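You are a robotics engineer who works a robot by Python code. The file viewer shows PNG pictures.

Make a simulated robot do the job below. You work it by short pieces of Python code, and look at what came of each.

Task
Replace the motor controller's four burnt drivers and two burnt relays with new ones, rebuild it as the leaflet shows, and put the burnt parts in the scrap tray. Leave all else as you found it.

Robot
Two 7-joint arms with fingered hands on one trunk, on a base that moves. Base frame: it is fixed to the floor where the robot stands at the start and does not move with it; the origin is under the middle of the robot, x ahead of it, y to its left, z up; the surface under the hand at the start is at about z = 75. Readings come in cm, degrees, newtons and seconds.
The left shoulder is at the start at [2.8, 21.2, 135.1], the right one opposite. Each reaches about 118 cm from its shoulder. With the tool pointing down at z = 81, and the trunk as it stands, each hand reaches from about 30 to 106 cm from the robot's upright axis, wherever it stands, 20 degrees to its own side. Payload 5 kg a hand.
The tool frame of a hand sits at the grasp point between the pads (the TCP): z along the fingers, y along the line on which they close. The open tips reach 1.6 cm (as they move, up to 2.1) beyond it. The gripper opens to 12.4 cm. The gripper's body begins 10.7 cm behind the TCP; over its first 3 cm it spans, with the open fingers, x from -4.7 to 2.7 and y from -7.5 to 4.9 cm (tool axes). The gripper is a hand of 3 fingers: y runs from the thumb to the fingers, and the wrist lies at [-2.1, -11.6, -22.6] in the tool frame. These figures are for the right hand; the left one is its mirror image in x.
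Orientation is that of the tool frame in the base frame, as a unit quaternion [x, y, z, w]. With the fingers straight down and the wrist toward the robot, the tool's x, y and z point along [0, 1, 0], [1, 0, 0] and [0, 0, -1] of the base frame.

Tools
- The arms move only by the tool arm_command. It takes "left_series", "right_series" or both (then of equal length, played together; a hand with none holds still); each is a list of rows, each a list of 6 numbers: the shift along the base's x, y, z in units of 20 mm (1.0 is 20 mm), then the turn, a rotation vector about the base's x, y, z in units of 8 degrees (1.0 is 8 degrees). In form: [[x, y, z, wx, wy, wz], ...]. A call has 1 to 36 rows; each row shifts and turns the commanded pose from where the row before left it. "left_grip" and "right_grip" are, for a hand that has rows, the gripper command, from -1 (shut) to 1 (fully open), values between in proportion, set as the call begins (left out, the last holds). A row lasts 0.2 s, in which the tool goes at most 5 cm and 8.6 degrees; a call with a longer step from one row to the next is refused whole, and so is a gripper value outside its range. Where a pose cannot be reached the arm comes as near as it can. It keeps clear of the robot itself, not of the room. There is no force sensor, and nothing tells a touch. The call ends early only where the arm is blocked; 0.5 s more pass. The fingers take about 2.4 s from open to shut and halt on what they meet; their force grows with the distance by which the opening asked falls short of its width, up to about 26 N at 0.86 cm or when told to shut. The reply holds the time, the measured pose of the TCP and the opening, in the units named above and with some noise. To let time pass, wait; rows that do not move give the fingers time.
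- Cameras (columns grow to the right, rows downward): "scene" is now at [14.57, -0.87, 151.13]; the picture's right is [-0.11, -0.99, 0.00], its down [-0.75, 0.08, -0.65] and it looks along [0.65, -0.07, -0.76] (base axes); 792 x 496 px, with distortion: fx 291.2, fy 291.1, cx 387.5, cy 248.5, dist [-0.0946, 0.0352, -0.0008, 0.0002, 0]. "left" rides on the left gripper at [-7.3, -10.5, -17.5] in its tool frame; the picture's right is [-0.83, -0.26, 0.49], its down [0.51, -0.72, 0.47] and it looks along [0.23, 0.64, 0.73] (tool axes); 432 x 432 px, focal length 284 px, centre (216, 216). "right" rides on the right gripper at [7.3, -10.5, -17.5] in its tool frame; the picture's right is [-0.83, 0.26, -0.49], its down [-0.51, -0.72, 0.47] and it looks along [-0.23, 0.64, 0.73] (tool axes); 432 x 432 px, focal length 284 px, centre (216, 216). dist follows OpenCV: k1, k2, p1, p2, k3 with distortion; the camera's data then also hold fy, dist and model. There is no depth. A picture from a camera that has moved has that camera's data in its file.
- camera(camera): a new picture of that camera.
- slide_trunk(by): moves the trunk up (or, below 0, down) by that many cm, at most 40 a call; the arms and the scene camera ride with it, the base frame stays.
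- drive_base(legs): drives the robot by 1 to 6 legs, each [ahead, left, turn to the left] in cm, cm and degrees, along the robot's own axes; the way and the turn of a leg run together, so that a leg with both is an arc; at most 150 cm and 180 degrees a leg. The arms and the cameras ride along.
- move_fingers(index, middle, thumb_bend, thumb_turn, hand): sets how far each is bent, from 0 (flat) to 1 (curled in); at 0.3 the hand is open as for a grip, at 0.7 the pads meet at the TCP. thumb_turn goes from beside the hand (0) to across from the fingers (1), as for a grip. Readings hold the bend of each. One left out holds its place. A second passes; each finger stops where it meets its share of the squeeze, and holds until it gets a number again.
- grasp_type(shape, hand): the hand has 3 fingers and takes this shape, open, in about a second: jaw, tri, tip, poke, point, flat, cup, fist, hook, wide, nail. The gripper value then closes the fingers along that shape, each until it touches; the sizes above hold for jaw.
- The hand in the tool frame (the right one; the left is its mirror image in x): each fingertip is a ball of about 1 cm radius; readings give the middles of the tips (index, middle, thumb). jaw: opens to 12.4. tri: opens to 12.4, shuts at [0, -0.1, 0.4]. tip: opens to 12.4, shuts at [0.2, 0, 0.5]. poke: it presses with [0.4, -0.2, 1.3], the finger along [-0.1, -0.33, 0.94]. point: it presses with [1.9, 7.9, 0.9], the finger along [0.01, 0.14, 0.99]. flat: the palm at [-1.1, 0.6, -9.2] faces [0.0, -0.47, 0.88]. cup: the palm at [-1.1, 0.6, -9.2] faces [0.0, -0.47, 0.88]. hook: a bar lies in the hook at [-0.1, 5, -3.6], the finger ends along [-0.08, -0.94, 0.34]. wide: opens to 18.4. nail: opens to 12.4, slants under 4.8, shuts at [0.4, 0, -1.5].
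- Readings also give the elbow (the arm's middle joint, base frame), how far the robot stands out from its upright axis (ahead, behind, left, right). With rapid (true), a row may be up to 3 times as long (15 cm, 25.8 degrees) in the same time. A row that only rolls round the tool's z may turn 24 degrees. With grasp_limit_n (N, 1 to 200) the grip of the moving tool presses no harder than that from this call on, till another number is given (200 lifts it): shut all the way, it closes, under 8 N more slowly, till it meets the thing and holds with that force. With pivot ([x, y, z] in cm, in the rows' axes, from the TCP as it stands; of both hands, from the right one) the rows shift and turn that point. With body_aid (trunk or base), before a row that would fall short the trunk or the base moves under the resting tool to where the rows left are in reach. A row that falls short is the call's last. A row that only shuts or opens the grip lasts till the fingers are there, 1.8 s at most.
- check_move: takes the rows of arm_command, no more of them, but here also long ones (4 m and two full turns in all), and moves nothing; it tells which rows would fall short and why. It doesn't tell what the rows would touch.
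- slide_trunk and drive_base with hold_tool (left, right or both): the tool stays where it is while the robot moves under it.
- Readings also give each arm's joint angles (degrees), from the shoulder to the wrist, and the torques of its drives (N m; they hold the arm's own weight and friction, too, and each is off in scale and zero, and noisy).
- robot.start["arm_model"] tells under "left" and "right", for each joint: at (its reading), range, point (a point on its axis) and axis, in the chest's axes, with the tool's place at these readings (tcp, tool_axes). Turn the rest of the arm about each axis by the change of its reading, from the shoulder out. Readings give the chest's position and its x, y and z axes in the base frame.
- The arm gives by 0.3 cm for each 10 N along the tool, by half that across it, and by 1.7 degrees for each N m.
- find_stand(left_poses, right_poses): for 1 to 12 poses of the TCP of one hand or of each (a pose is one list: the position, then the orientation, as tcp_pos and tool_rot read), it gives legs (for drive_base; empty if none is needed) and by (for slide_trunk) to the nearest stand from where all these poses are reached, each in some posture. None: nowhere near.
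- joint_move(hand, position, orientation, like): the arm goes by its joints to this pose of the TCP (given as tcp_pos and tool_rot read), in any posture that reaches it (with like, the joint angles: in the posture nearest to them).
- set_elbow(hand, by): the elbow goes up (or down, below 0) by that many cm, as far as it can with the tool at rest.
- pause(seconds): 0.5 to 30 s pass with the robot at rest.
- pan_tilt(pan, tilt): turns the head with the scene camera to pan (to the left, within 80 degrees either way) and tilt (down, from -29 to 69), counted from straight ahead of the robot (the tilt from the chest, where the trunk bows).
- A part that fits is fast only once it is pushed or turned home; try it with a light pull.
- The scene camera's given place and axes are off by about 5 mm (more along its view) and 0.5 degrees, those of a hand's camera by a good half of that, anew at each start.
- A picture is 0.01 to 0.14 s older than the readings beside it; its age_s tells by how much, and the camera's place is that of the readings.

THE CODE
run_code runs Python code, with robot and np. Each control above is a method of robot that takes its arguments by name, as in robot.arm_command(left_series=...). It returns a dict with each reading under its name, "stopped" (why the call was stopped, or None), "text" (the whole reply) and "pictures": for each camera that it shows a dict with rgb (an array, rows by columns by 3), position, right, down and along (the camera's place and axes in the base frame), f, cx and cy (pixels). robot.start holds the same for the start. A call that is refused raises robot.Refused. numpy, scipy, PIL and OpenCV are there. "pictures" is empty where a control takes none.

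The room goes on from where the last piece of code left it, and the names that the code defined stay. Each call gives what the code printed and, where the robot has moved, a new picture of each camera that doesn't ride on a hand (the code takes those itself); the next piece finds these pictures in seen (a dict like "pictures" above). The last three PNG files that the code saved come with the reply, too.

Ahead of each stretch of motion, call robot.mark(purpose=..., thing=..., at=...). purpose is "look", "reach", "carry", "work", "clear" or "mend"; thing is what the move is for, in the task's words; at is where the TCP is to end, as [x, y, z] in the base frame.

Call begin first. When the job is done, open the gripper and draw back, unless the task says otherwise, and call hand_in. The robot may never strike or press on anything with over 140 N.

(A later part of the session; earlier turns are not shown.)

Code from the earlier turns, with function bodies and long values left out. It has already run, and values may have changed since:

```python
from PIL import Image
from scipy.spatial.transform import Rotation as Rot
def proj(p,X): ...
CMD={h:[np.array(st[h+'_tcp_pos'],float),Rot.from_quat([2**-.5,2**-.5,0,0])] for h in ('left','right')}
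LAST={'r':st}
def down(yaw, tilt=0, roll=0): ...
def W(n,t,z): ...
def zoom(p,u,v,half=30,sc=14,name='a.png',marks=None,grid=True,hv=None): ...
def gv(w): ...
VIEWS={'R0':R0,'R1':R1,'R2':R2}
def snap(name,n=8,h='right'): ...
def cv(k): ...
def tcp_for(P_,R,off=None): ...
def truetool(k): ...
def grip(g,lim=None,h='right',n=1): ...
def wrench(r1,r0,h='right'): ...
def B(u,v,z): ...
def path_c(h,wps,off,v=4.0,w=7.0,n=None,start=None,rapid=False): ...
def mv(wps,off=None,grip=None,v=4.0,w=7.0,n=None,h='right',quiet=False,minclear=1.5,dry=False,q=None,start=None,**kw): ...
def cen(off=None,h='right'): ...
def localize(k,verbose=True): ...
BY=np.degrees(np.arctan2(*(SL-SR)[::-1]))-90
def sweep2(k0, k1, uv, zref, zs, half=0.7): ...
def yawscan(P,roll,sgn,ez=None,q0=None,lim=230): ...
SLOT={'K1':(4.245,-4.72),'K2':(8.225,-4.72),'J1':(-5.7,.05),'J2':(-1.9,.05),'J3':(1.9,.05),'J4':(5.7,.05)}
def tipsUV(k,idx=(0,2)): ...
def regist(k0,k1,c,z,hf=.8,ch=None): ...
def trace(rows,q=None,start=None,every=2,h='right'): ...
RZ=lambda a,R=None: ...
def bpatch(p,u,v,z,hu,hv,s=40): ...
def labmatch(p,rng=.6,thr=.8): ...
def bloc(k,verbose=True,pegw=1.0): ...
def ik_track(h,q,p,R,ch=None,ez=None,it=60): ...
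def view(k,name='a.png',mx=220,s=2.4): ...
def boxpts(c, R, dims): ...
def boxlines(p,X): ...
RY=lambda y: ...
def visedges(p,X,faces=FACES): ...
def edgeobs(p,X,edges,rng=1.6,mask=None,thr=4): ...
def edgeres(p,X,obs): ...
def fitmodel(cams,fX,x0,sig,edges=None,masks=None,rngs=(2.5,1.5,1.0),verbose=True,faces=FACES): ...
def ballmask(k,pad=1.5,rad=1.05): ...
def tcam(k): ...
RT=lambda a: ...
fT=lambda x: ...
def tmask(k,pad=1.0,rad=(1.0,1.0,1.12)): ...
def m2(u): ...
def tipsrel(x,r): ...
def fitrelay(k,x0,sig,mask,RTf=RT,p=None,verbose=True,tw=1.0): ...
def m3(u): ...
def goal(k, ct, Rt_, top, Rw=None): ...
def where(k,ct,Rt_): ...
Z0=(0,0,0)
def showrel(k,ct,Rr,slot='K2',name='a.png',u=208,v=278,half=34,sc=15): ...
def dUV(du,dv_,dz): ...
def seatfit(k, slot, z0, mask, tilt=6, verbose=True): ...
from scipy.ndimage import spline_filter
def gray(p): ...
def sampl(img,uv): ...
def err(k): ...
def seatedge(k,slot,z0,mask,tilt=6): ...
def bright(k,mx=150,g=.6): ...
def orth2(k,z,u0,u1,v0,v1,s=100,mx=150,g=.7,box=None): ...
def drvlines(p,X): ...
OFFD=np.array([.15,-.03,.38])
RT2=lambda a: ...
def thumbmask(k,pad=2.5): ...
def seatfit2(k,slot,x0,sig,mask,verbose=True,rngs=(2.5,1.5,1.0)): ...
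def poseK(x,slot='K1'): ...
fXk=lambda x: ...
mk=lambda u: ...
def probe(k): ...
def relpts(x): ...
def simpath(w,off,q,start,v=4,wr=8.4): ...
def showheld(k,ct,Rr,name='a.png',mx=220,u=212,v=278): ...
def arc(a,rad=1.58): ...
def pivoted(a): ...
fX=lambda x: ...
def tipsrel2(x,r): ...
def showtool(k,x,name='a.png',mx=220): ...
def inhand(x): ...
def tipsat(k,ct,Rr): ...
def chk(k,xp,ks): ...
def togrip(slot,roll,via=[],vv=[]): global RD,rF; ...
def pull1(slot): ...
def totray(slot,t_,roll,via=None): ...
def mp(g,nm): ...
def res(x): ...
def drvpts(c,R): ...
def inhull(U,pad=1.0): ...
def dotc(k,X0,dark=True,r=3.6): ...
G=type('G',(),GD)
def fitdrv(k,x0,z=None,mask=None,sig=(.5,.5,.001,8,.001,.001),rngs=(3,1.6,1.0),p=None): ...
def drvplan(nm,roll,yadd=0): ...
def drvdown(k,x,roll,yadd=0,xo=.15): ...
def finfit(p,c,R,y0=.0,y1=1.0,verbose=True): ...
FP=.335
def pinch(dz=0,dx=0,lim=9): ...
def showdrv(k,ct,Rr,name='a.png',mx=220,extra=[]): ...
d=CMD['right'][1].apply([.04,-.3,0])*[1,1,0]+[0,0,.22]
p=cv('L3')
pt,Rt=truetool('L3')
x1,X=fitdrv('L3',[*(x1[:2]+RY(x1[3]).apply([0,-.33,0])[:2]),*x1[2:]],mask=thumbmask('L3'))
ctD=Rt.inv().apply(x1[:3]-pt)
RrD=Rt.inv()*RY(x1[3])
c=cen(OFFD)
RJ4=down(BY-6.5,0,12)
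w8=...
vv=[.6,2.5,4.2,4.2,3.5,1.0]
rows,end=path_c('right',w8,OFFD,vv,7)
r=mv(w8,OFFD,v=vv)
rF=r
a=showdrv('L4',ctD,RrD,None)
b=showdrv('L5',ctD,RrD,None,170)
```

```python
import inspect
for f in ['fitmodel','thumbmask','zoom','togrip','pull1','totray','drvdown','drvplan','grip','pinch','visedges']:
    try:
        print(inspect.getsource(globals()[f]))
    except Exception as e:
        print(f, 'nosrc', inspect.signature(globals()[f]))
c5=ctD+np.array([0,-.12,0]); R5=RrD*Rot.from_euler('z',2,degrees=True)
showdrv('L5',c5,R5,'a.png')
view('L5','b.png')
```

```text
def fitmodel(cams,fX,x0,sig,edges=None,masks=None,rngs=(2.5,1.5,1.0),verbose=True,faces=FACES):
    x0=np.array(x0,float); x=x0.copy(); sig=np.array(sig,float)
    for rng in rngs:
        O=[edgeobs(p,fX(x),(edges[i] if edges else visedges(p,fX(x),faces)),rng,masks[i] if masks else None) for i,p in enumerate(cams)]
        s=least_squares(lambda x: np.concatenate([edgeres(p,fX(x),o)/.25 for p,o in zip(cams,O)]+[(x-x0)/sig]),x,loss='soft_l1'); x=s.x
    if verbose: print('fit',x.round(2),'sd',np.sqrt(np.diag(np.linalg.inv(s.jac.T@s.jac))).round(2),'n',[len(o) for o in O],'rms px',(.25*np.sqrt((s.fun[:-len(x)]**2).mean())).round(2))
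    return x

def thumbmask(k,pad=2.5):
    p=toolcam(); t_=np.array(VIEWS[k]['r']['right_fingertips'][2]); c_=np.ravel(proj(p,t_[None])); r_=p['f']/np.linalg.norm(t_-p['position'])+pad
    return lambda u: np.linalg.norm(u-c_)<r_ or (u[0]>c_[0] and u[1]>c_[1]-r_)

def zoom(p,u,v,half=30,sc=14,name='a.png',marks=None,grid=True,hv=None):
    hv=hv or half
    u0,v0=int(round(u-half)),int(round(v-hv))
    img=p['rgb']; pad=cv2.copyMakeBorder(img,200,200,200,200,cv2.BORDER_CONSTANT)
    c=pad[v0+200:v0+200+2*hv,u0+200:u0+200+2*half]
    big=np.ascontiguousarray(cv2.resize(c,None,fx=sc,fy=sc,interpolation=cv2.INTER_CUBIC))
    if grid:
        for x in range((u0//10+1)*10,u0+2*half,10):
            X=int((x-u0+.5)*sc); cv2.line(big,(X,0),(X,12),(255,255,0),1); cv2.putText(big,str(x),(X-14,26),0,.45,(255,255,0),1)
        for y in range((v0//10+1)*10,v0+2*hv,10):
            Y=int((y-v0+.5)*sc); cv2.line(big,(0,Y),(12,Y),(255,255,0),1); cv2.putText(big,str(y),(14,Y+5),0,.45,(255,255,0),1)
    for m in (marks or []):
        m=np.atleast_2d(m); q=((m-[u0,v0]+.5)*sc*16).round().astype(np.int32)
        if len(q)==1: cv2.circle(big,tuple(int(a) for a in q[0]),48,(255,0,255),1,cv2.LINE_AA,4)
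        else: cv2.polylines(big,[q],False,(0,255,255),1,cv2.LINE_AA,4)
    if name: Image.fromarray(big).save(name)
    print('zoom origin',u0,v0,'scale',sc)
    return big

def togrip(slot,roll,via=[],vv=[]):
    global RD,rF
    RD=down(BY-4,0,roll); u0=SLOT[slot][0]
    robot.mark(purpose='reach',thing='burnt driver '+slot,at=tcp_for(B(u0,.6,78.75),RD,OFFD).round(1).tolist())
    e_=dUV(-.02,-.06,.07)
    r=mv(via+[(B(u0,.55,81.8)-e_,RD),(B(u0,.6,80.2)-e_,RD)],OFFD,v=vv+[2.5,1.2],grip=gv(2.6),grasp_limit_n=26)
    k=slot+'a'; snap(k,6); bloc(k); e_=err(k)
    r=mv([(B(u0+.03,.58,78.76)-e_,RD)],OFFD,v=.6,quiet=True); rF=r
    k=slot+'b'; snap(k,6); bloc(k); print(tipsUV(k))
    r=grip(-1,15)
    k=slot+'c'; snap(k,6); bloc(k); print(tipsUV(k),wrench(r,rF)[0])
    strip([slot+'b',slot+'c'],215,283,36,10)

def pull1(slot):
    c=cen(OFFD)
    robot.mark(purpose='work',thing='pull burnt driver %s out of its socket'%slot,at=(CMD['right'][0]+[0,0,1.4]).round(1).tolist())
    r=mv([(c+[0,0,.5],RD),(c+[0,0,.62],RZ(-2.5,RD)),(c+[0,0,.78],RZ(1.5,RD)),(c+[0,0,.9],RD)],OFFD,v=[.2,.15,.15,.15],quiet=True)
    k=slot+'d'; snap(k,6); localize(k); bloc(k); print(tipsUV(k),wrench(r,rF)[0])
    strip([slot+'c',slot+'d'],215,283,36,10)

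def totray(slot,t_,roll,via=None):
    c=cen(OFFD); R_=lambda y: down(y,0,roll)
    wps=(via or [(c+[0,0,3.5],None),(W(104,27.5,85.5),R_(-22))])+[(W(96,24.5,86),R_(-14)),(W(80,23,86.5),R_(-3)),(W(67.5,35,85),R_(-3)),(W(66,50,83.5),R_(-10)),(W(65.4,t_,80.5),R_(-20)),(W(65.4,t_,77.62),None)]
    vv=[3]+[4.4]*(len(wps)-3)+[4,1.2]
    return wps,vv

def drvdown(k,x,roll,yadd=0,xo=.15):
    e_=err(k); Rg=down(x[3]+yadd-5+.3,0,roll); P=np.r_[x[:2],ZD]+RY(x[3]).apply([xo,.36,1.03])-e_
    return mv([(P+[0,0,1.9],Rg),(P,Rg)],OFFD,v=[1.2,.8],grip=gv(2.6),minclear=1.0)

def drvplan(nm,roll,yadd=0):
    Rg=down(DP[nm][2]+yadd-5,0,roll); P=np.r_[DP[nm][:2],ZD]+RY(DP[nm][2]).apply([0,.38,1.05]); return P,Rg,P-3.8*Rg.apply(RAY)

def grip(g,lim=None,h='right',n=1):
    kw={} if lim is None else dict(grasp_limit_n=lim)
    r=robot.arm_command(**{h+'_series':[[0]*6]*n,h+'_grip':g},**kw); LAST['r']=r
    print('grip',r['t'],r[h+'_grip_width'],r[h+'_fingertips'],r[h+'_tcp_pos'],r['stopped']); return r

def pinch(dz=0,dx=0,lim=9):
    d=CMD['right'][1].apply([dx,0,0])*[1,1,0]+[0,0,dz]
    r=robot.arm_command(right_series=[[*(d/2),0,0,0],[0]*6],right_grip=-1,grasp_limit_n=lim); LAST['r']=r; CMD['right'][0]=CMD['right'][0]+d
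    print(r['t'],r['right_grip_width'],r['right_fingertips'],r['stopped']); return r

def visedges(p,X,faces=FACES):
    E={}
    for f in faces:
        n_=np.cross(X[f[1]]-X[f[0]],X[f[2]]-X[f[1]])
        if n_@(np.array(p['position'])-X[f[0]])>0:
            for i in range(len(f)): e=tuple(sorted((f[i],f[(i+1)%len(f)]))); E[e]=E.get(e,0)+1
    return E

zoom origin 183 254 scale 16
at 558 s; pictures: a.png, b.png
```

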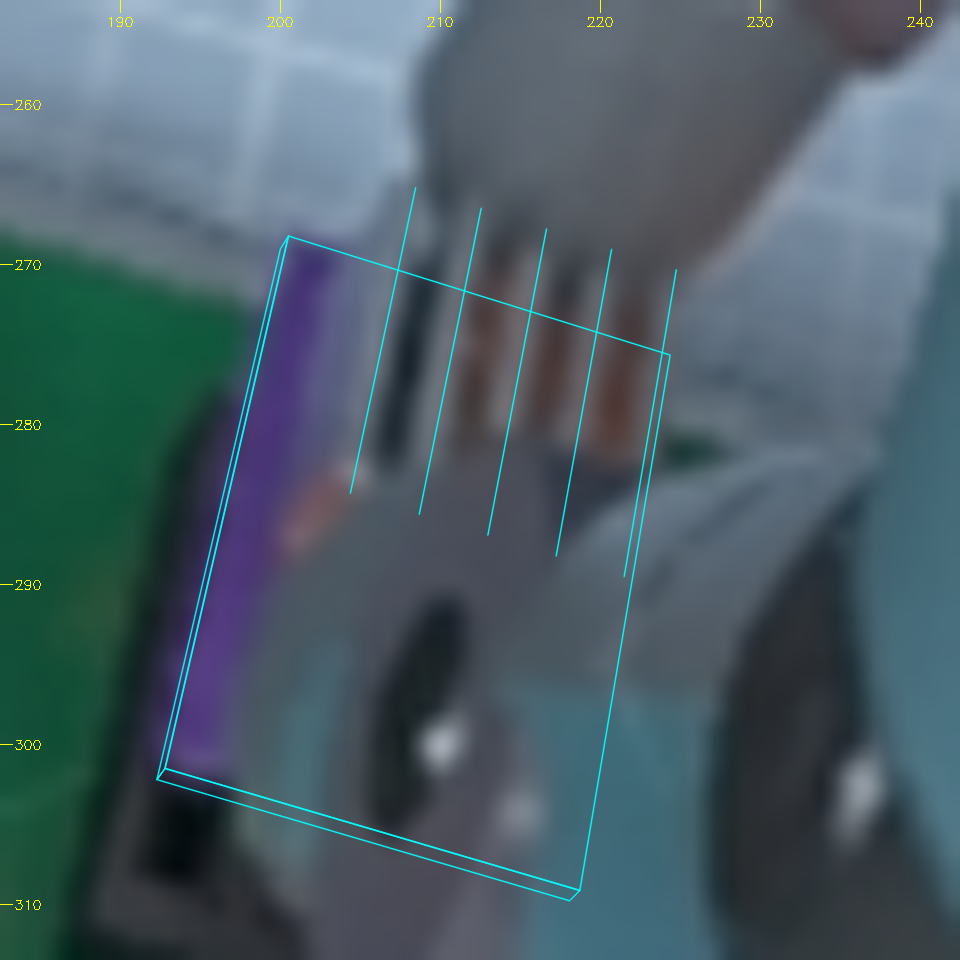

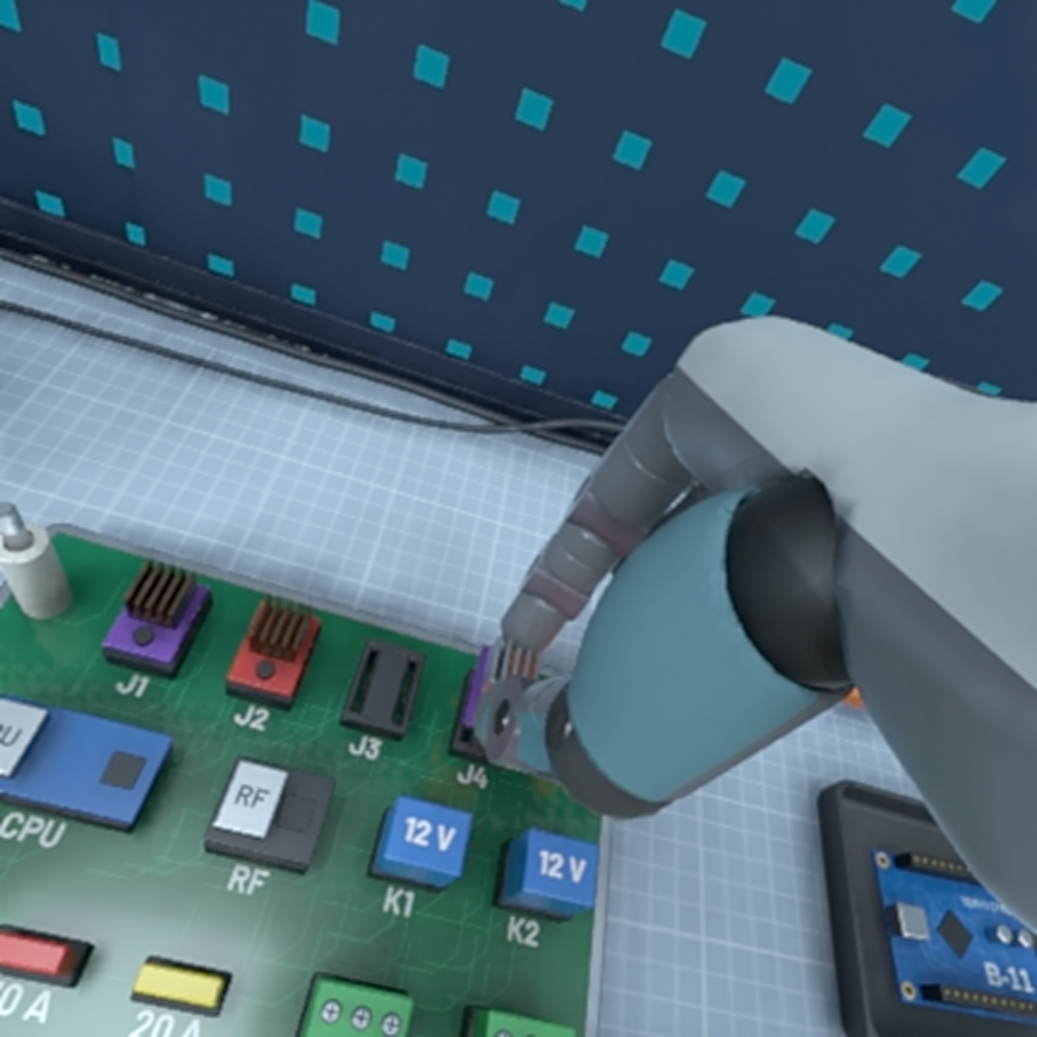

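```python
snap('L6',16); bloc('L6')
pT=tcam('L6')
print(finfit(pT,c5,R5,.25,.85))
def edgeprof(k,ct,Rr,col='pur'):
    # profile of colour across the left edge, front edge & back edge of the board in its own frame
    pT=tcam(k); im=pT['rgbf'].astype(np.float64)
    ch=[spline_filter(im[...,i],3) for i in range(3)]
    def S_(P):
        uv=proj(pT,ct+Rr.apply(P)); return np.stack([sampl(c_,uv) for c_ in ch],1)
    return S_
S_=edgeprof('L6',c5,R5)
xs=np.arange(-1.4,-.6,.04)
for y in (-1.1,-.6,0,.6,1.2):
    a=np.mean([S_(np.stack([xs,0*xs+y+d,0*xs],1)) for d in (-.1,0,.1)],0)
    print(y,(a[:,2]-a[:,1]).round(0).astype(int))
print(xs.round(2))
ys=np.arange(-1.8,-1.0,.04)
a=np.mean([S_(np.stack([0*ys+x,ys,0*ys],1)) for x in (-.9,-.85,-.8)],0); print((a[:,2]-a[:,1]).round(0).astype(int)); print(ys.round(2))
ys=np.arange(1.0,1.8,.04)
a=np.mean([S_(np.stack([0*ys+x,ys,0*ys],1)) for x in (-.95,-.9,-.85)],0); print((a[:,2]-a[:,1]).round(0).astype(int)); print((a[:,1]).round(0).astype(int)); print(ys.round(2))
where('L6',c5,R5)
print(VIEWS['L6']['r']['right_fingertips'],VIEWS['L6']['r']['right_grip_width'])
```

```text
L6 labels 7 rms px 0.09 tcp uv [ 5.94  0.34 81.07] true-cmd uvz [-0.14 -0.08  0.03] rot [ 0.23  0.48 -0.2 ]
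   fins: off -0.021 yaw 0.4 amp [9, 8]
(np.float64(-0.021297385385813397), np.float64(0.3756120146027992))
-1.1 [-14 -11  -7  -3   2   7  14  23  33  42  51  56  57  54  47  38  28  19  13   9]
-0.6 [-14 -11  -7  -3   1   6  12  20  30  40  48  54  57  56  50  43  33  25  17  12]
0 [-14 -11  -7  -3   1   6  11  19  28  37  45  50  53  52  49  43  36  28  20  14]
0.6 [-22 -21 -21 -20 -17 -13  -7   3  14  27  39  48  53  55  53  49  44  39  34  30]
1.2 [11 11 11 11 11 12 15 19 25 32 39 45 49 50 49 46 41 36 31 27]
[-1.4  -1.36 -1.32 -1.28 -1.24 -1.2  -1.16 -1.12 -1.08 -1.04 -1.   -0.96 -0.92 -0.88 -0.84 -0.8  -0.76 -0.72 -0.68 -0.64]
[ 2  2  2  2  2  2  2  5 10 17 26 35 42 46 48 49 48 48 47 47]
[-1.8  -1.76 -1.72 -1.68 -1.64 -1.6  -1.56 -1.52 -1.48 -1.44 -1.4  -1.36 -1.32 -1.28 -1.24 -1.2  -1.16 -1.12 -1.08 -1.04]
[51 51 51 50 50 50 49 47 44 40 35 31 26 23 21 20 20 20 20 20]
[ 34  34  34  34  34  35  34  35  37  45  59  77  93 104 108 110 110 108 107 107]
[1.   1.04 1.08 1.12 1.16 1.2  1.24 1.28 1.32 1.36 1.4  1.44 1.48 1.52 1.56 1.6  1.64 1.68 1.72 1.76]
   part at uvz [ 5.55 -0.08 79.48] rot about u,v,z [-0.4  0.  -0.8]
[[0.26, 1.32, 0.51], [-1.37, -0.33, -7.14], [0.09, -1.72, 0.32]] 1.36
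at 558 s; pictures: none, as the robot has not moved
```

```python
ctH=c5+R5.apply([-.02,0,0]); RrH=R5*Rot.from_euler('z',.3,degrees=True)
u0=SLOT['J4'][0]+.03
pg,Rg=goal('L6',ctH,RrH,B(u0,-.01,78.68))
print(pg,CMD['right'][0], np.degrees((Rg*CMD['right'][1].inv()).as_rotvec()))
robot.mark(purpose='carry',thing='new purple driver to socket J4',at=(pg-[0,0,.86]).round(1).tolist())
r=mv([(pg+[0,0,.3],Rg),(pg,Rg)],Z0,v=[.3,.2],quiet=True)
snap('L7',10); bloc('L7'); where('L7',ctH,RrH); print(wrench(r,rF)[0]); rF=r
finfit(tcam('L7'),ctH,RrH,.25,.85)
showdrv('L7',ctH,RrH,'a.png')
```

```text
[112.00657041 -15.39654954  80.24600937] [112.02461497 -15.18674694  81.04050933] [-0.18289802 -0.3867661   0.54467368]
L7 labels 7 rms px 0.08 tcp uv [ 6.26  0.4  80.33] true-cmd uvz [-0.02 -0.09  0.08] rot [ 0.32  0.32 -0.28]
   part at uvz [ 5.85 -0.01 78.73] rot about u,v,z [ 0.1  0.1 -0.1]
[-3.23  0.14 -0.43  0.07 -0.99 -0.09]
   fins: off -0.001 yaw -0.1 amp [9, 9]
zoom origin 183 254 scale 16
at 560 s; pictures: scene, a.png
```

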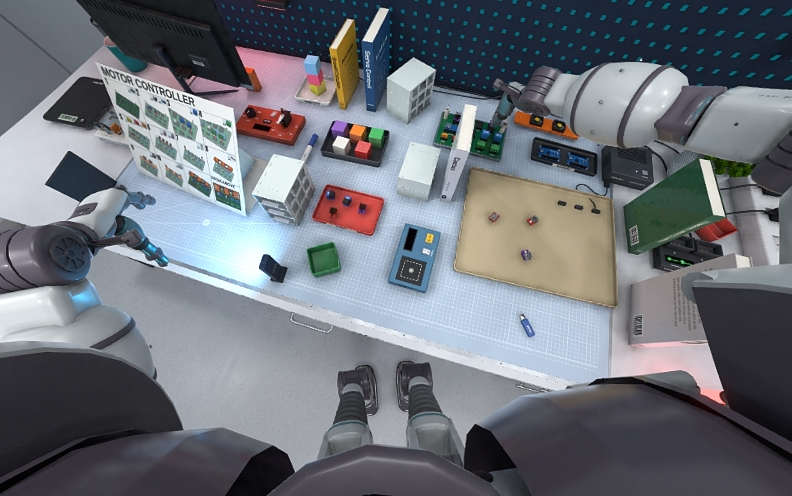

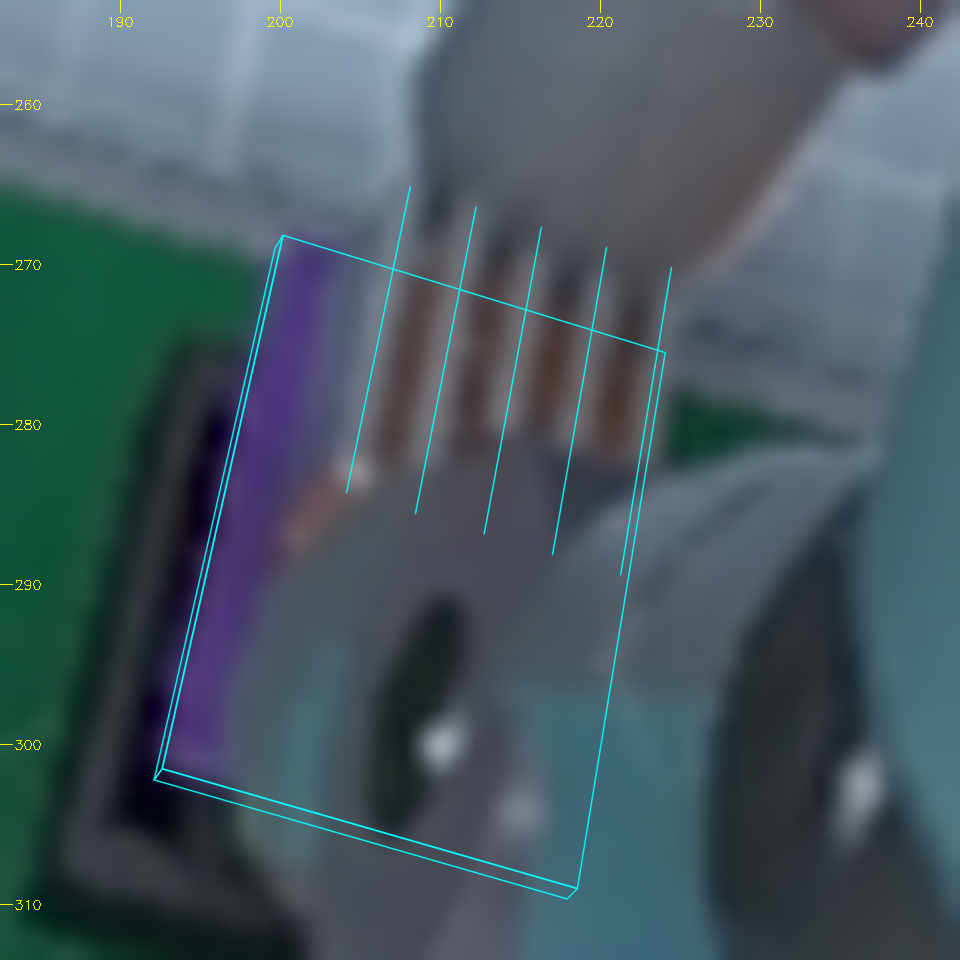

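```python
ims=[orth2('L7',77.35,.3,7.3,-2,2,s=130,mx=110,box=[(1.93-.86,1.93-.56,-1.23,1.21),(1.93+.56,1.93+.86,-1.23,1.21),(5.73-.86,5.73-.56,-1.23,1.21)]),
orth2('L2',77.35,.3,7.3,-2,2,s=130,mx=110) if False else None]
Image.fromarray(ims[0]).save('a.png')
def uprof(k,z,u0,u1,v0,v1):
    p=cv(k); g=spline_filter(p['rgbf'].mean(2).astype(np.float64),3); us=np.arange(u0,u1,.04); vs=np.linspace(v0,v1,9)
    a=np.mean([sampl(g,proj(p,np.array([B(u,v,z) for u in us]))) for v in vs],0); return us,a
us,a=uprof('L7',77.35,4.4,5.4,-1.1,-.7); print(np.c_[us,a].round(2).T)
us,a=uprof('L7',77.35,.6,3.2,-.8,.8); print(np.c_[us,a].round(2).T)
```

```text
[[ 4.4   4.44  4.48  4.52  4.56  4.6   4.64  4.68  4.72  4.76  4.8   4.84  4.88  4.92  4.96  5.    5.04  5.08  5.12  5.16  5.2   5.24  5.28  5.32  5.36]
 [33.49 33.33 29.97 23.32 17.28 16.07 20.59 27.95 33.13 32.78 27.28 19.38 12.3   8.3   8.55 13.02 19.28 24.54 28.5  31.72 34.41 36.79 38.33 38.65 38.95]]
[[ 0.6   0.64  0.68  0.72  0.76  0.8   0.84  0.88  0.92  0.96  1.    1.04  1.08  1.12  1.16  1.2   1.24  1.28  1.32  1.36  1.4   1.44  1.48  1.52  1.56  1.6   1.64
   1.68  1.72  1.76  1.8   1.84  1.88  1.92  1.96  2.    2.04  2.08  2.12  2.16  2.2   2.24  2.28  2.32  2.36  2.4   2.44  2.48  2.52  2.56  2.6   2.64  2.68  2.72
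   2.76  2.8   2.84  2.88  2.92  2.96  3.    3.04  3.08  3.12  3.16]
 [30.67 30.92 31.99 33.39 33.44 31.05 28.21 28.57 32.27 34.61 31.6  24.31 17.06 12.77 10.98  9.99  9.44 10.32 13.56 18.55 23.99 29.67 35.15 38.7  39.71 39.45 39.08
  38.93 38.92 38.89 38.78 38.62 38.5  38.49 38.48 38.38 38.25 38.15 38.02 37.84 37.79 37.97 38.34 38.24 36.03 30.47 22.81 15.85 11.57 10.14 10.3  10.96 12.22 14.68
  18.65 23.93 29.7  33.78 33.27 28.29 23.12 21.2  21.79 22.67 23.05]]
at 560 s; pictures: a.png
```

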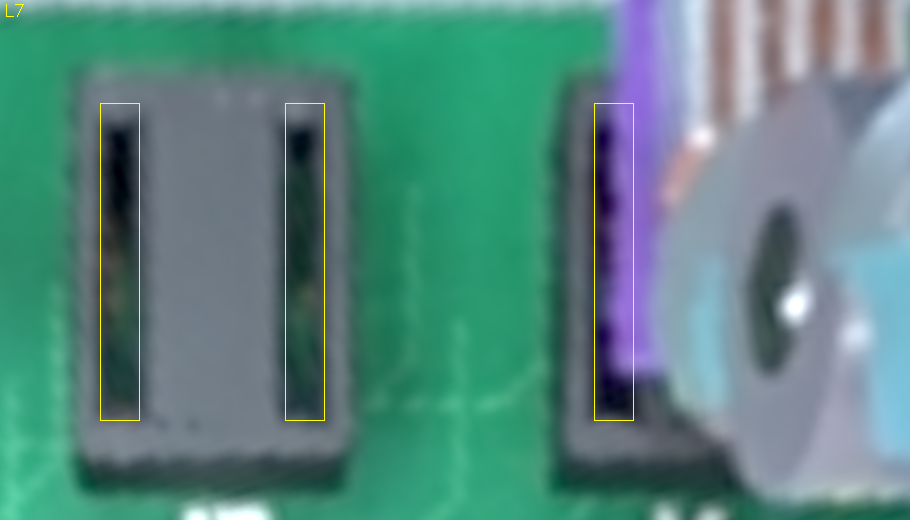

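```python
def step(du,dv,dz,k,v=.15,lim=None,show=True,R=None,half=None):
    kw={} if lim is None else dict(grip=-1,grasp_limit_n=lim)
    p0=CMD['right'][0]; R=R or CMD['right'][1]
    wps=[(p0+dUV(du,dv,dz),R)]
    if half is not None: wps=[(p0+dUV(du,dv,half),R)]+wps
    r=mv(wps,Z0,v=v,quiet=True,**kw)
    snap(k,8); bloc(k); where(k,ctH,RrH); print('   F',wrench(r,rF)[0],r['right_fingertips'][0],r['right_fingertips'][2],r['right_grip_width'])
    finfit(tcam(k),ctH,RrH,.25,.85)
    if show: showdrv(k,ctH,RrH,'a.png')
    return r
r=step(-.13,0,-.15,'L8')
```

```text
L8 labels 7 rms px 0.09 tcp uv [ 6.06  0.43 80.15] true-cmd uvz [-0.09 -0.05  0.05] rot [ 0.35  0.31 -0.26]
   part at uvz [ 5.64  0.02 78.56] rot about u,v,z [ 0.1  0.2 -0.1]
   F [-1.54 -1.09  1.45  0.19  0.06  0.08] [0.26, 1.32, 0.51] [0.09, -1.72, 0.32] 1.36
   fins: off -0.002 yaw 0.1 amp [9, 9]
zoom origin 183 254 scale 16
at 560 s; pictures: scene, a.png
```

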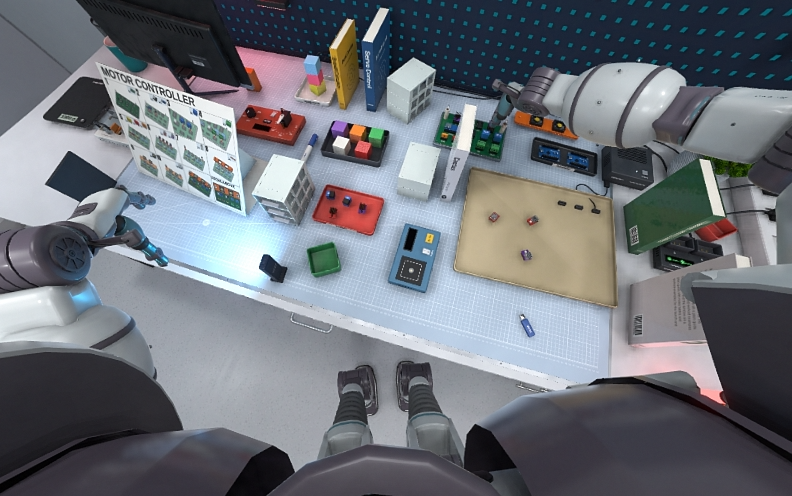

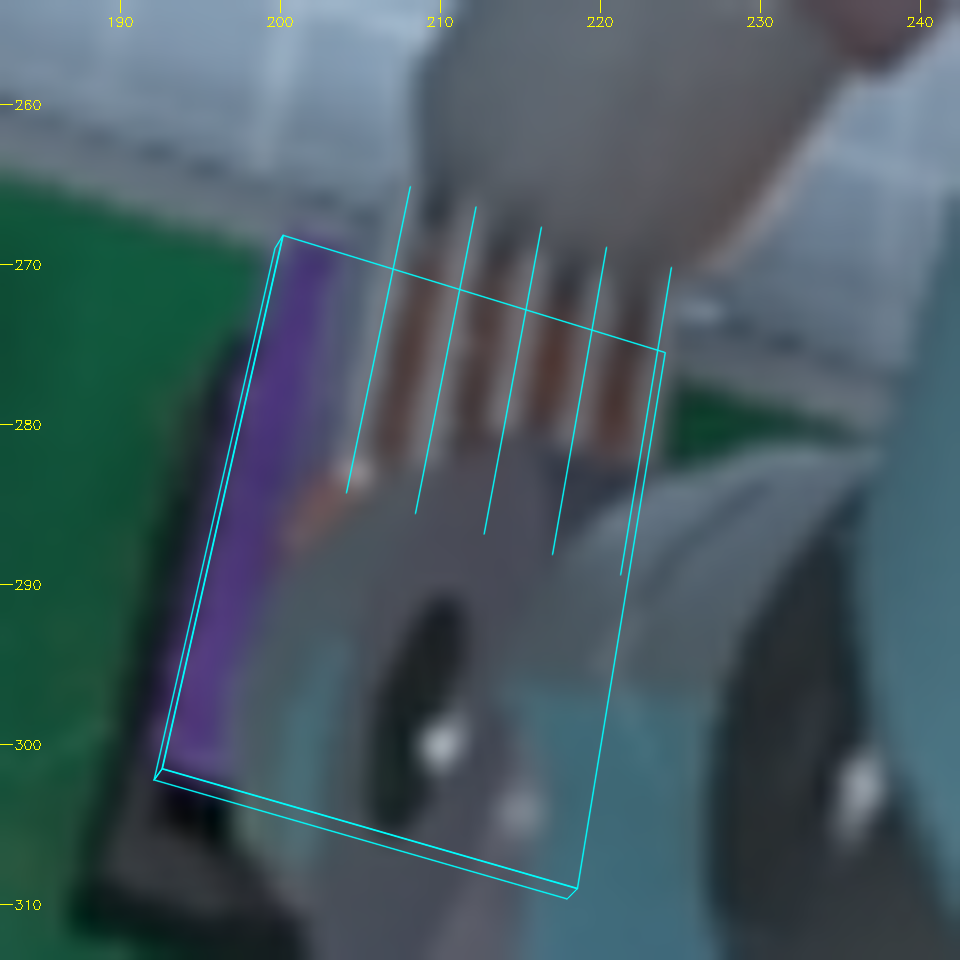

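```python
robot.mark(purpose='work',thing='push new purple driver into socket J4',at=(CMD['right'][0]-[0,0,.8]).round(1).tolist())
r=step(.05,-.02,-.35,'L9',v=.12,half=-.03)
```

```text
L9 labels 7 rms px 0.1 tcp uv [ 6.21  0.37 79.89] true-cmd uvz [ 0.01 -0.1   0.15] rot [ 0.36  0.29 -0.26]
   part at uvz [ 5.79 -0.04 78.3 ] rot about u,v,z [ 0.1  0.2 -0.1]
   F [-1.35 -0.81 -0.03  0.22  0.37  0.22] [0.26, 1.32, 0.51] [0.09, -1.72, 0.32] 1.4
   fins: off 0.005 yaw -0.0 amp [10, 10]
zoom origin 183 254 scale 16
at 562 s; pictures: scene, a.png
```

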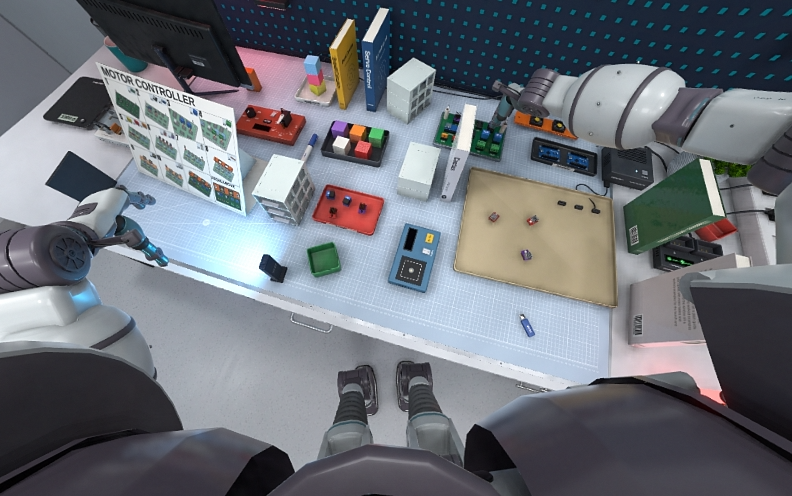

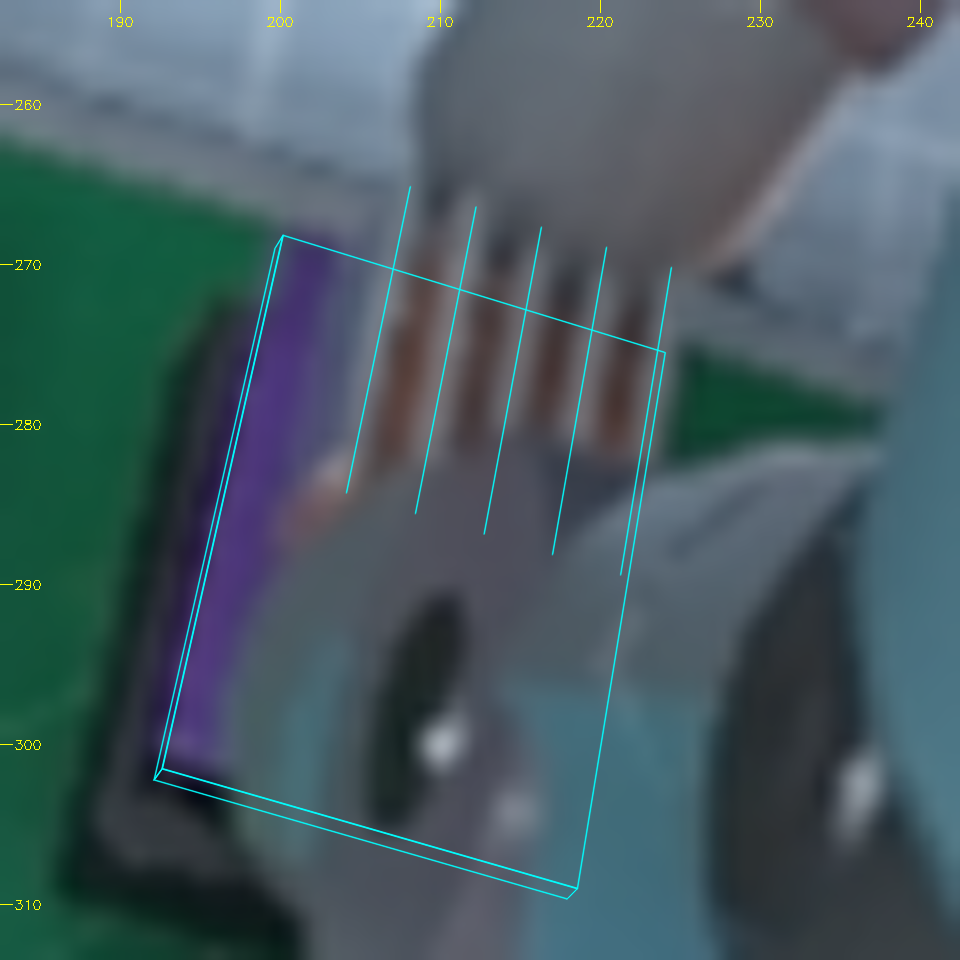

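```python
r=step(-.04,.02,-.35,'L10',v=.12,lim=16,half=-.05)
```

```text
L10 labels 7 rms px 0.09 tcp uv [ 6.18  0.39 79.72] true-cmd uvz [ 0.02 -0.1   0.33] rot [ 0.36  0.26 -0.26]
   part at uvz [ 5.76 -0.02 78.13] rot about u,v,z [ 0.2  0.2 -0.1]
   F [ 0.47 -0.37 -6.49  0.21  0.12  0.17] [0.26, 1.32, 0.51] [0.07, -1.58, 0.33] 1.34
   fins: off -0.01 yaw 0.9 amp [9, 10]
zoom origin 183 254 scale 16
at 563 s; pictures: scene, a.png
```

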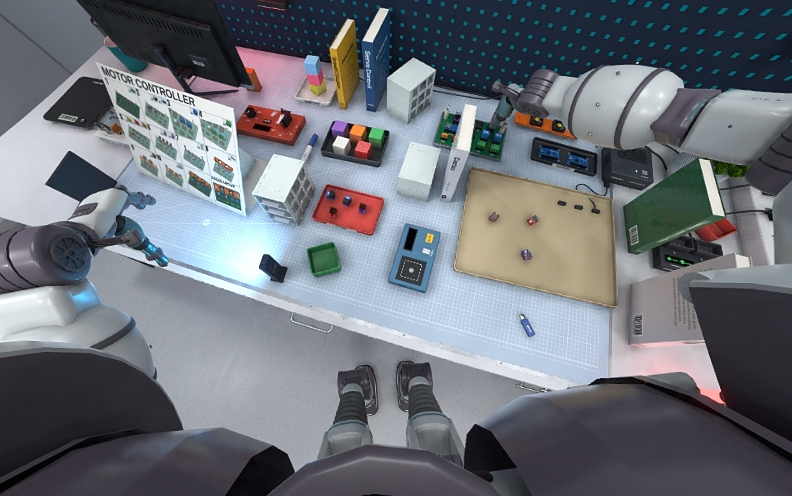

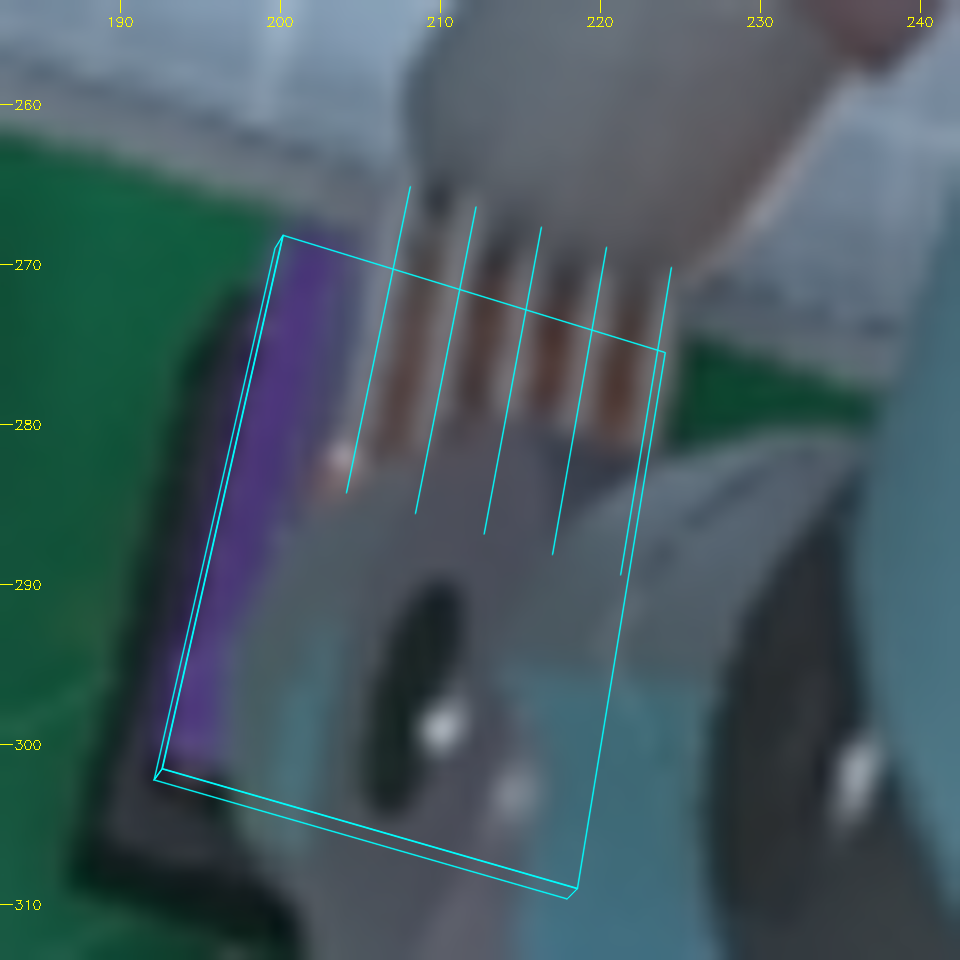

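```python
r=step(-.03,.0,-.65,'L11',v=.2,lim=20)
```

```text
L11 labels 7 rms px 0.11 tcp uv [ 6.11  0.43 79.42] true-cmd uvz [-0.02 -0.05  0.68] rot [ 0.44  0.2  -0.29]
   part at uvz [ 5.69  0.02 77.83] rot about u,v,z [ 0.2  0.3 -0.1]
   F [  1.93   0.74 -11.51   0.13   0.26   0.02] [0.41, 1.36, 0.54] [-0.04, -1.65, 0.25] 1.32
   fins: off -0.004 yaw 1.5 amp [10, 10]
zoom origin 183 254 scale 16
at 564 s; pictures: scene, a.png
```

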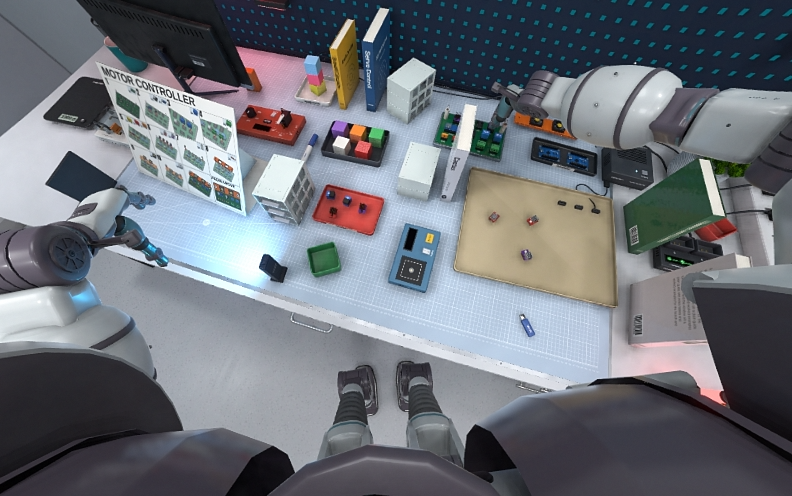

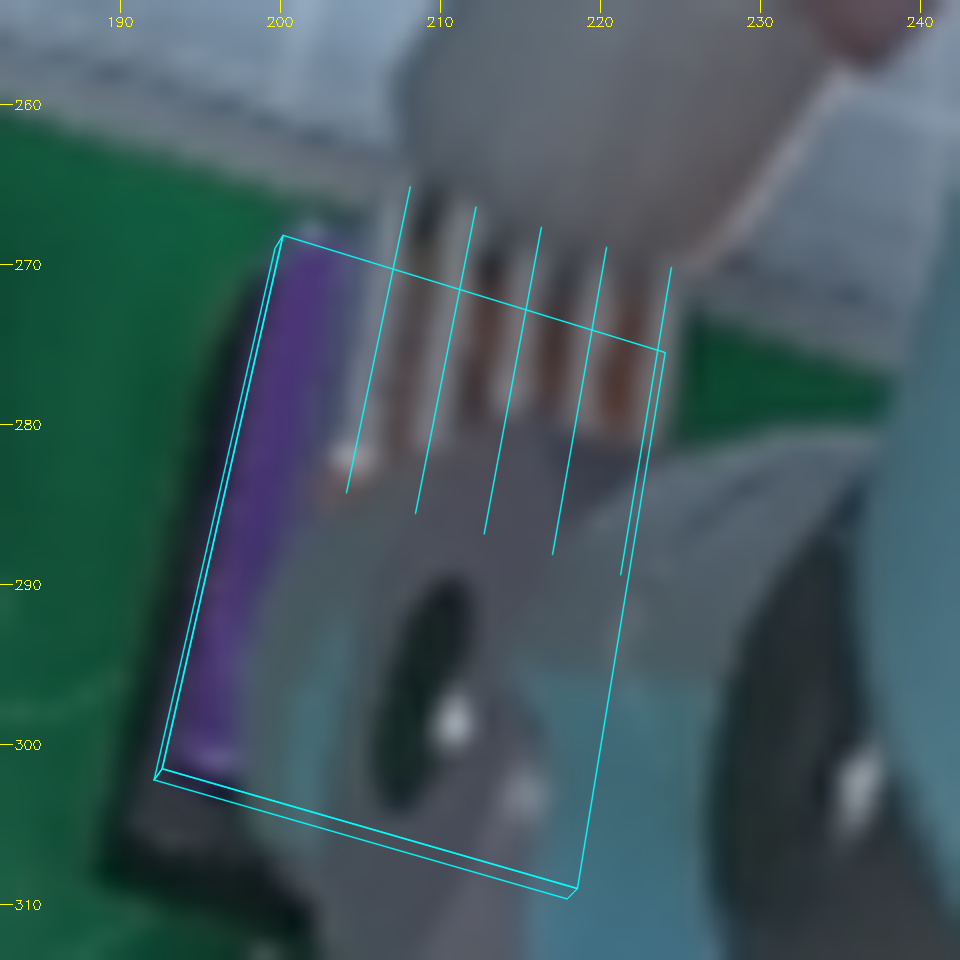

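```python
r=step(0,.0,-.25,'L12',v=.15,show=False)
ims=[orth2(k,77.82,4.0,7.2,-2.4,2.2,s=100,mx=140,box=[(5.72-1.025,5.72+1.025,-1.42,1.40)]) for k in ('J4b','L11','L12')]
Image.fromarray(np.hstack(ims)).save('a.png')
```

```text
L12 labels 7 rms px 0.11 tcp uv [ 6.13  0.44 79.17] true-cmd uvz [ 0.   -0.05  0.67] rot [ 0.43  0.16 -0.31]
   part at uvz [ 5.71  0.03 77.57] rot about u,v,z [ 0.2  0.3 -0.1]
   F [ 1.96  1.46 -9.88 -0.05  0.44  0.02] [0.41, 1.36, 0.54] [-0.04, -1.65, 0.25] 1.32
   fins: off 0.007 yaw 2.2 amp [9, 10]
Traceback (most recent call last):
  File "code278", line 2, in <module>
    ims=[orth2(k,77.82,4.0,7.2,-2.4,2.2,s=100,mx=140,box=[(5.72-1.025,5.72+1.025,-1.42,1.40)]) for k in ('J4b','L11','L12')]
         ~~~~~^^^^^^^^^^^^^^^^^^^^^^^^^^^^^^^^^^^^^^^^^^^^^^^^^^^^^^^^^^^^^^^^^^^^^^^^^^^^^^^^
  File "code200", line 3, in orth2
    p=cv(k); us=np.arange(u0,u1,1/s); vs=np.arange(v1,v0,-1/s); U,V=np.meshgrid(us,vs)
  File "code28", line 24, in cv
    def cv(k): return corrected(VIEWS[k],STATE['he'],STATE['dv'].get(k))
                                ~~~~~^^^
KeyError: 'J4b'
at 565 s; pictures: scene
```

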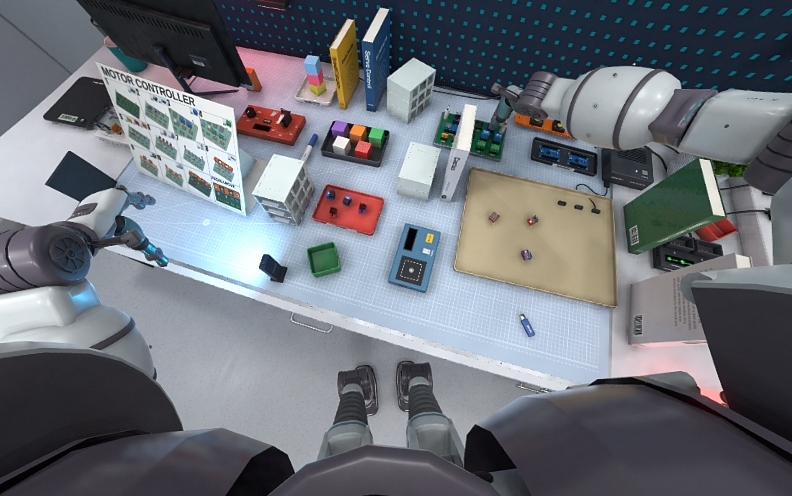

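```python
print([k for k in VIEWS][-75:])
ims=[orth2(k,77.82,4.0,7.2,-2.4,2.2,s=100,mx=140,box=[(5.72-1.025,5.72+1.025,-1.42,1.40)]) for k in ('L10','L11','L12')]
im2=[orth2(k,77.82,.2,3.4,-2.4,2.2,s=100,mx=140,box=[(1.92-1.025,1.92+1.025,-1.42,1.40)]) for k in ('J3a','J3b','J3c')]
Image.fromarray(np.vstack([np.hstack(ims),np.hstack(im2)])).save('a.png')
showdrv('L12',ctH,RrH,'b.png')
```

```text
['D4', 'D5', 'D6', 'D7', 'D8', 'D9', 'E0', 'E1', 'E2', 'E3', 'E4', 'E5', 'E6', 'E7', 'E8', 'F0', 'F1', 'F2', 'F3', 'F4', 'F5', 'F6', 'F7', 'F8', 'F9', 'G0', 'G1', 'G2', 'G3', 'G4', 'G5', 'G6', 'G7', 'G8', 'G9', 'H0', 'H1', 'H2', 'H3', 'H4', 'H5', 'H6', 'H7', 'H8', 'H9', 'I0', 'I1', 'I2', 'I3', 'I4', 'I5', 'I6', 'I7', 'I8', 'I9', 'J0', 'J1', 'J2', 'J3', 'J4', 'J5', 'J6', 'J7', 'J8', 'J9', 'K0', 'K1', 'K2', 'K3', 'K4', 'J3a', 'J3b', 'J3c', 'J3d', 'K5']
zoom origin 183 254 scale 16
at 565 s; pictures: a.png, b.png
```

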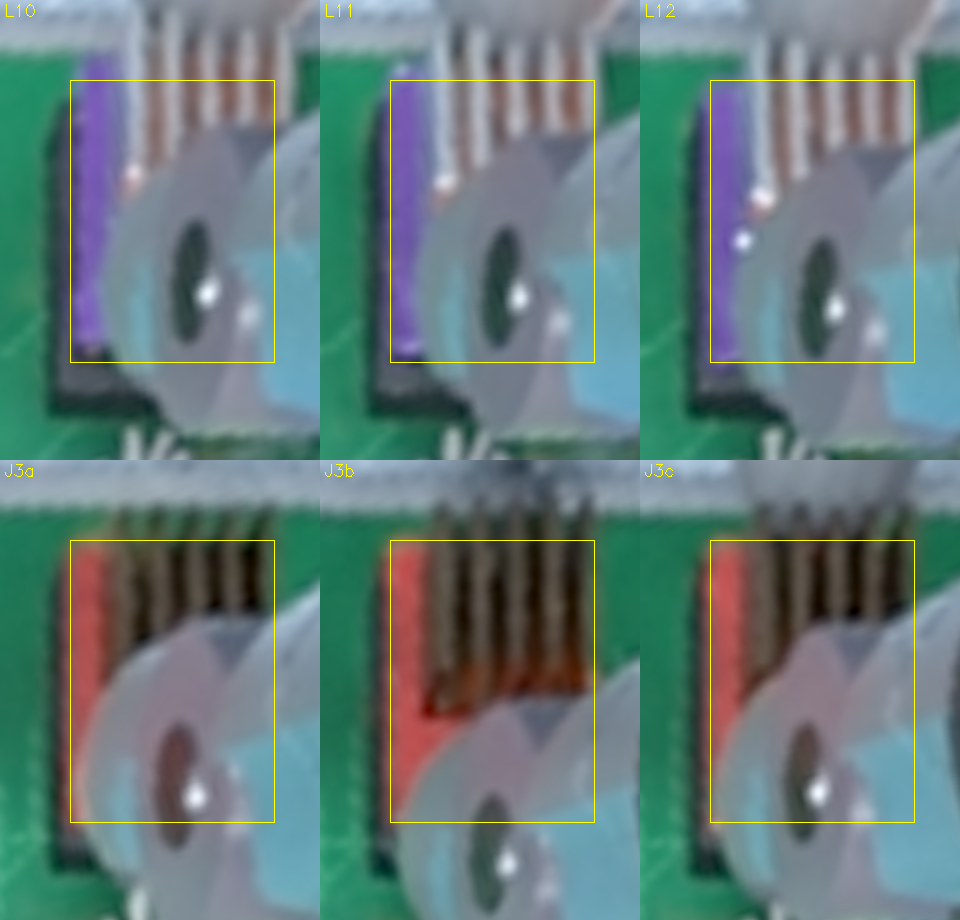

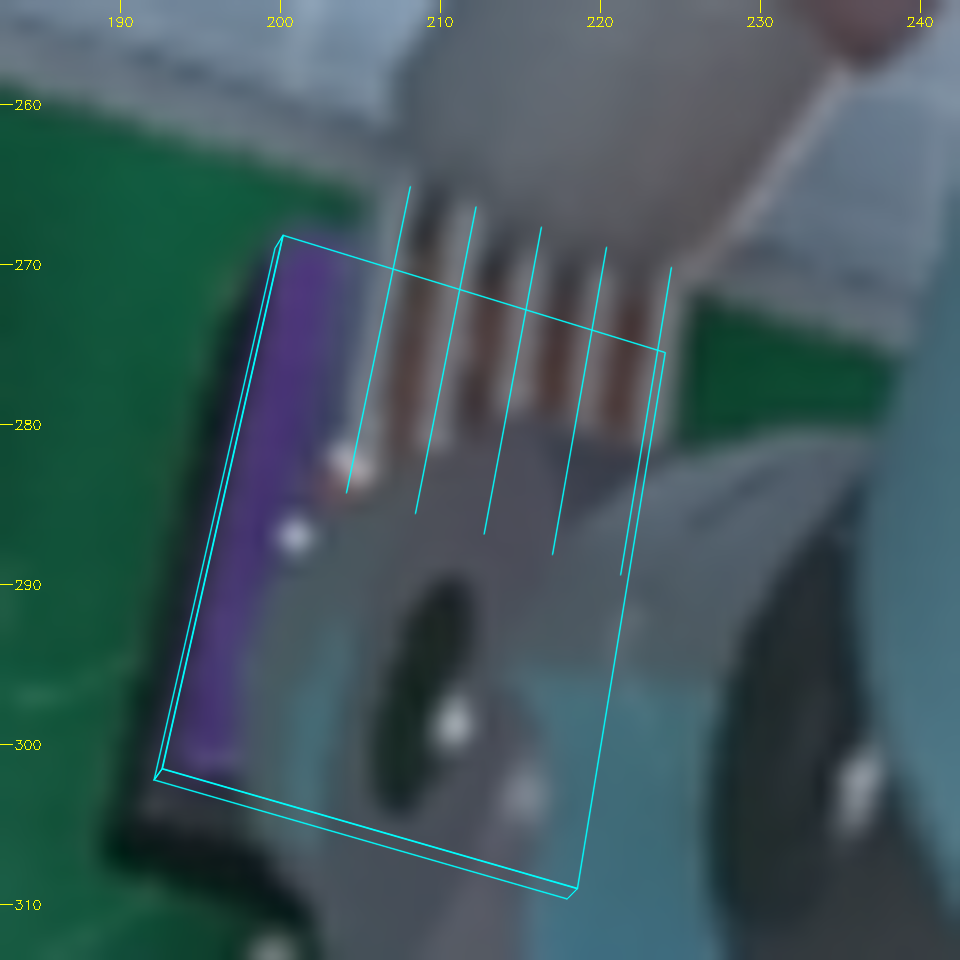

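```python
r=step(0,.0,-.35,'L13',v=.15,show=False)
ims=[orth2(k,77.82,4.0,7.2,-2.4,2.2,s=100,mx=140,box=[(5.72-1.025,5.72+1.025,-1.42,1.40)]) for k in ('L12','L13')]
im2=[orth2(k,77.82,.2,3.4,-2.4,2.2,s=100,mx=140,box=[(1.92-1.025,1.92+1.025,-1.42,1.40)]) for k in ('J3c',)]
Image.fromarray(np.hstack(ims+im2)).save('a.png')
```

```text
L13 labels 7 rms px 0.12 tcp uv [ 6.17  0.43 79.07] true-cmd uvz [ 0.04 -0.06  0.92] rot [ 0.46  0.   -0.37]
   part at uvz [ 5.74  0.02 77.47] rot about u,v,z [ 0.3  0.4 -0.2]
   F [  2.09   0.97 -14.63   0.36   0.46   0.26] [0.41, 1.36, 0.54] [0.09, -1.52, 0.17] 1.42
   fins: off 0.019 yaw 1.8 amp [12, 12]
at 565 s; pictures: scene, a.png
```

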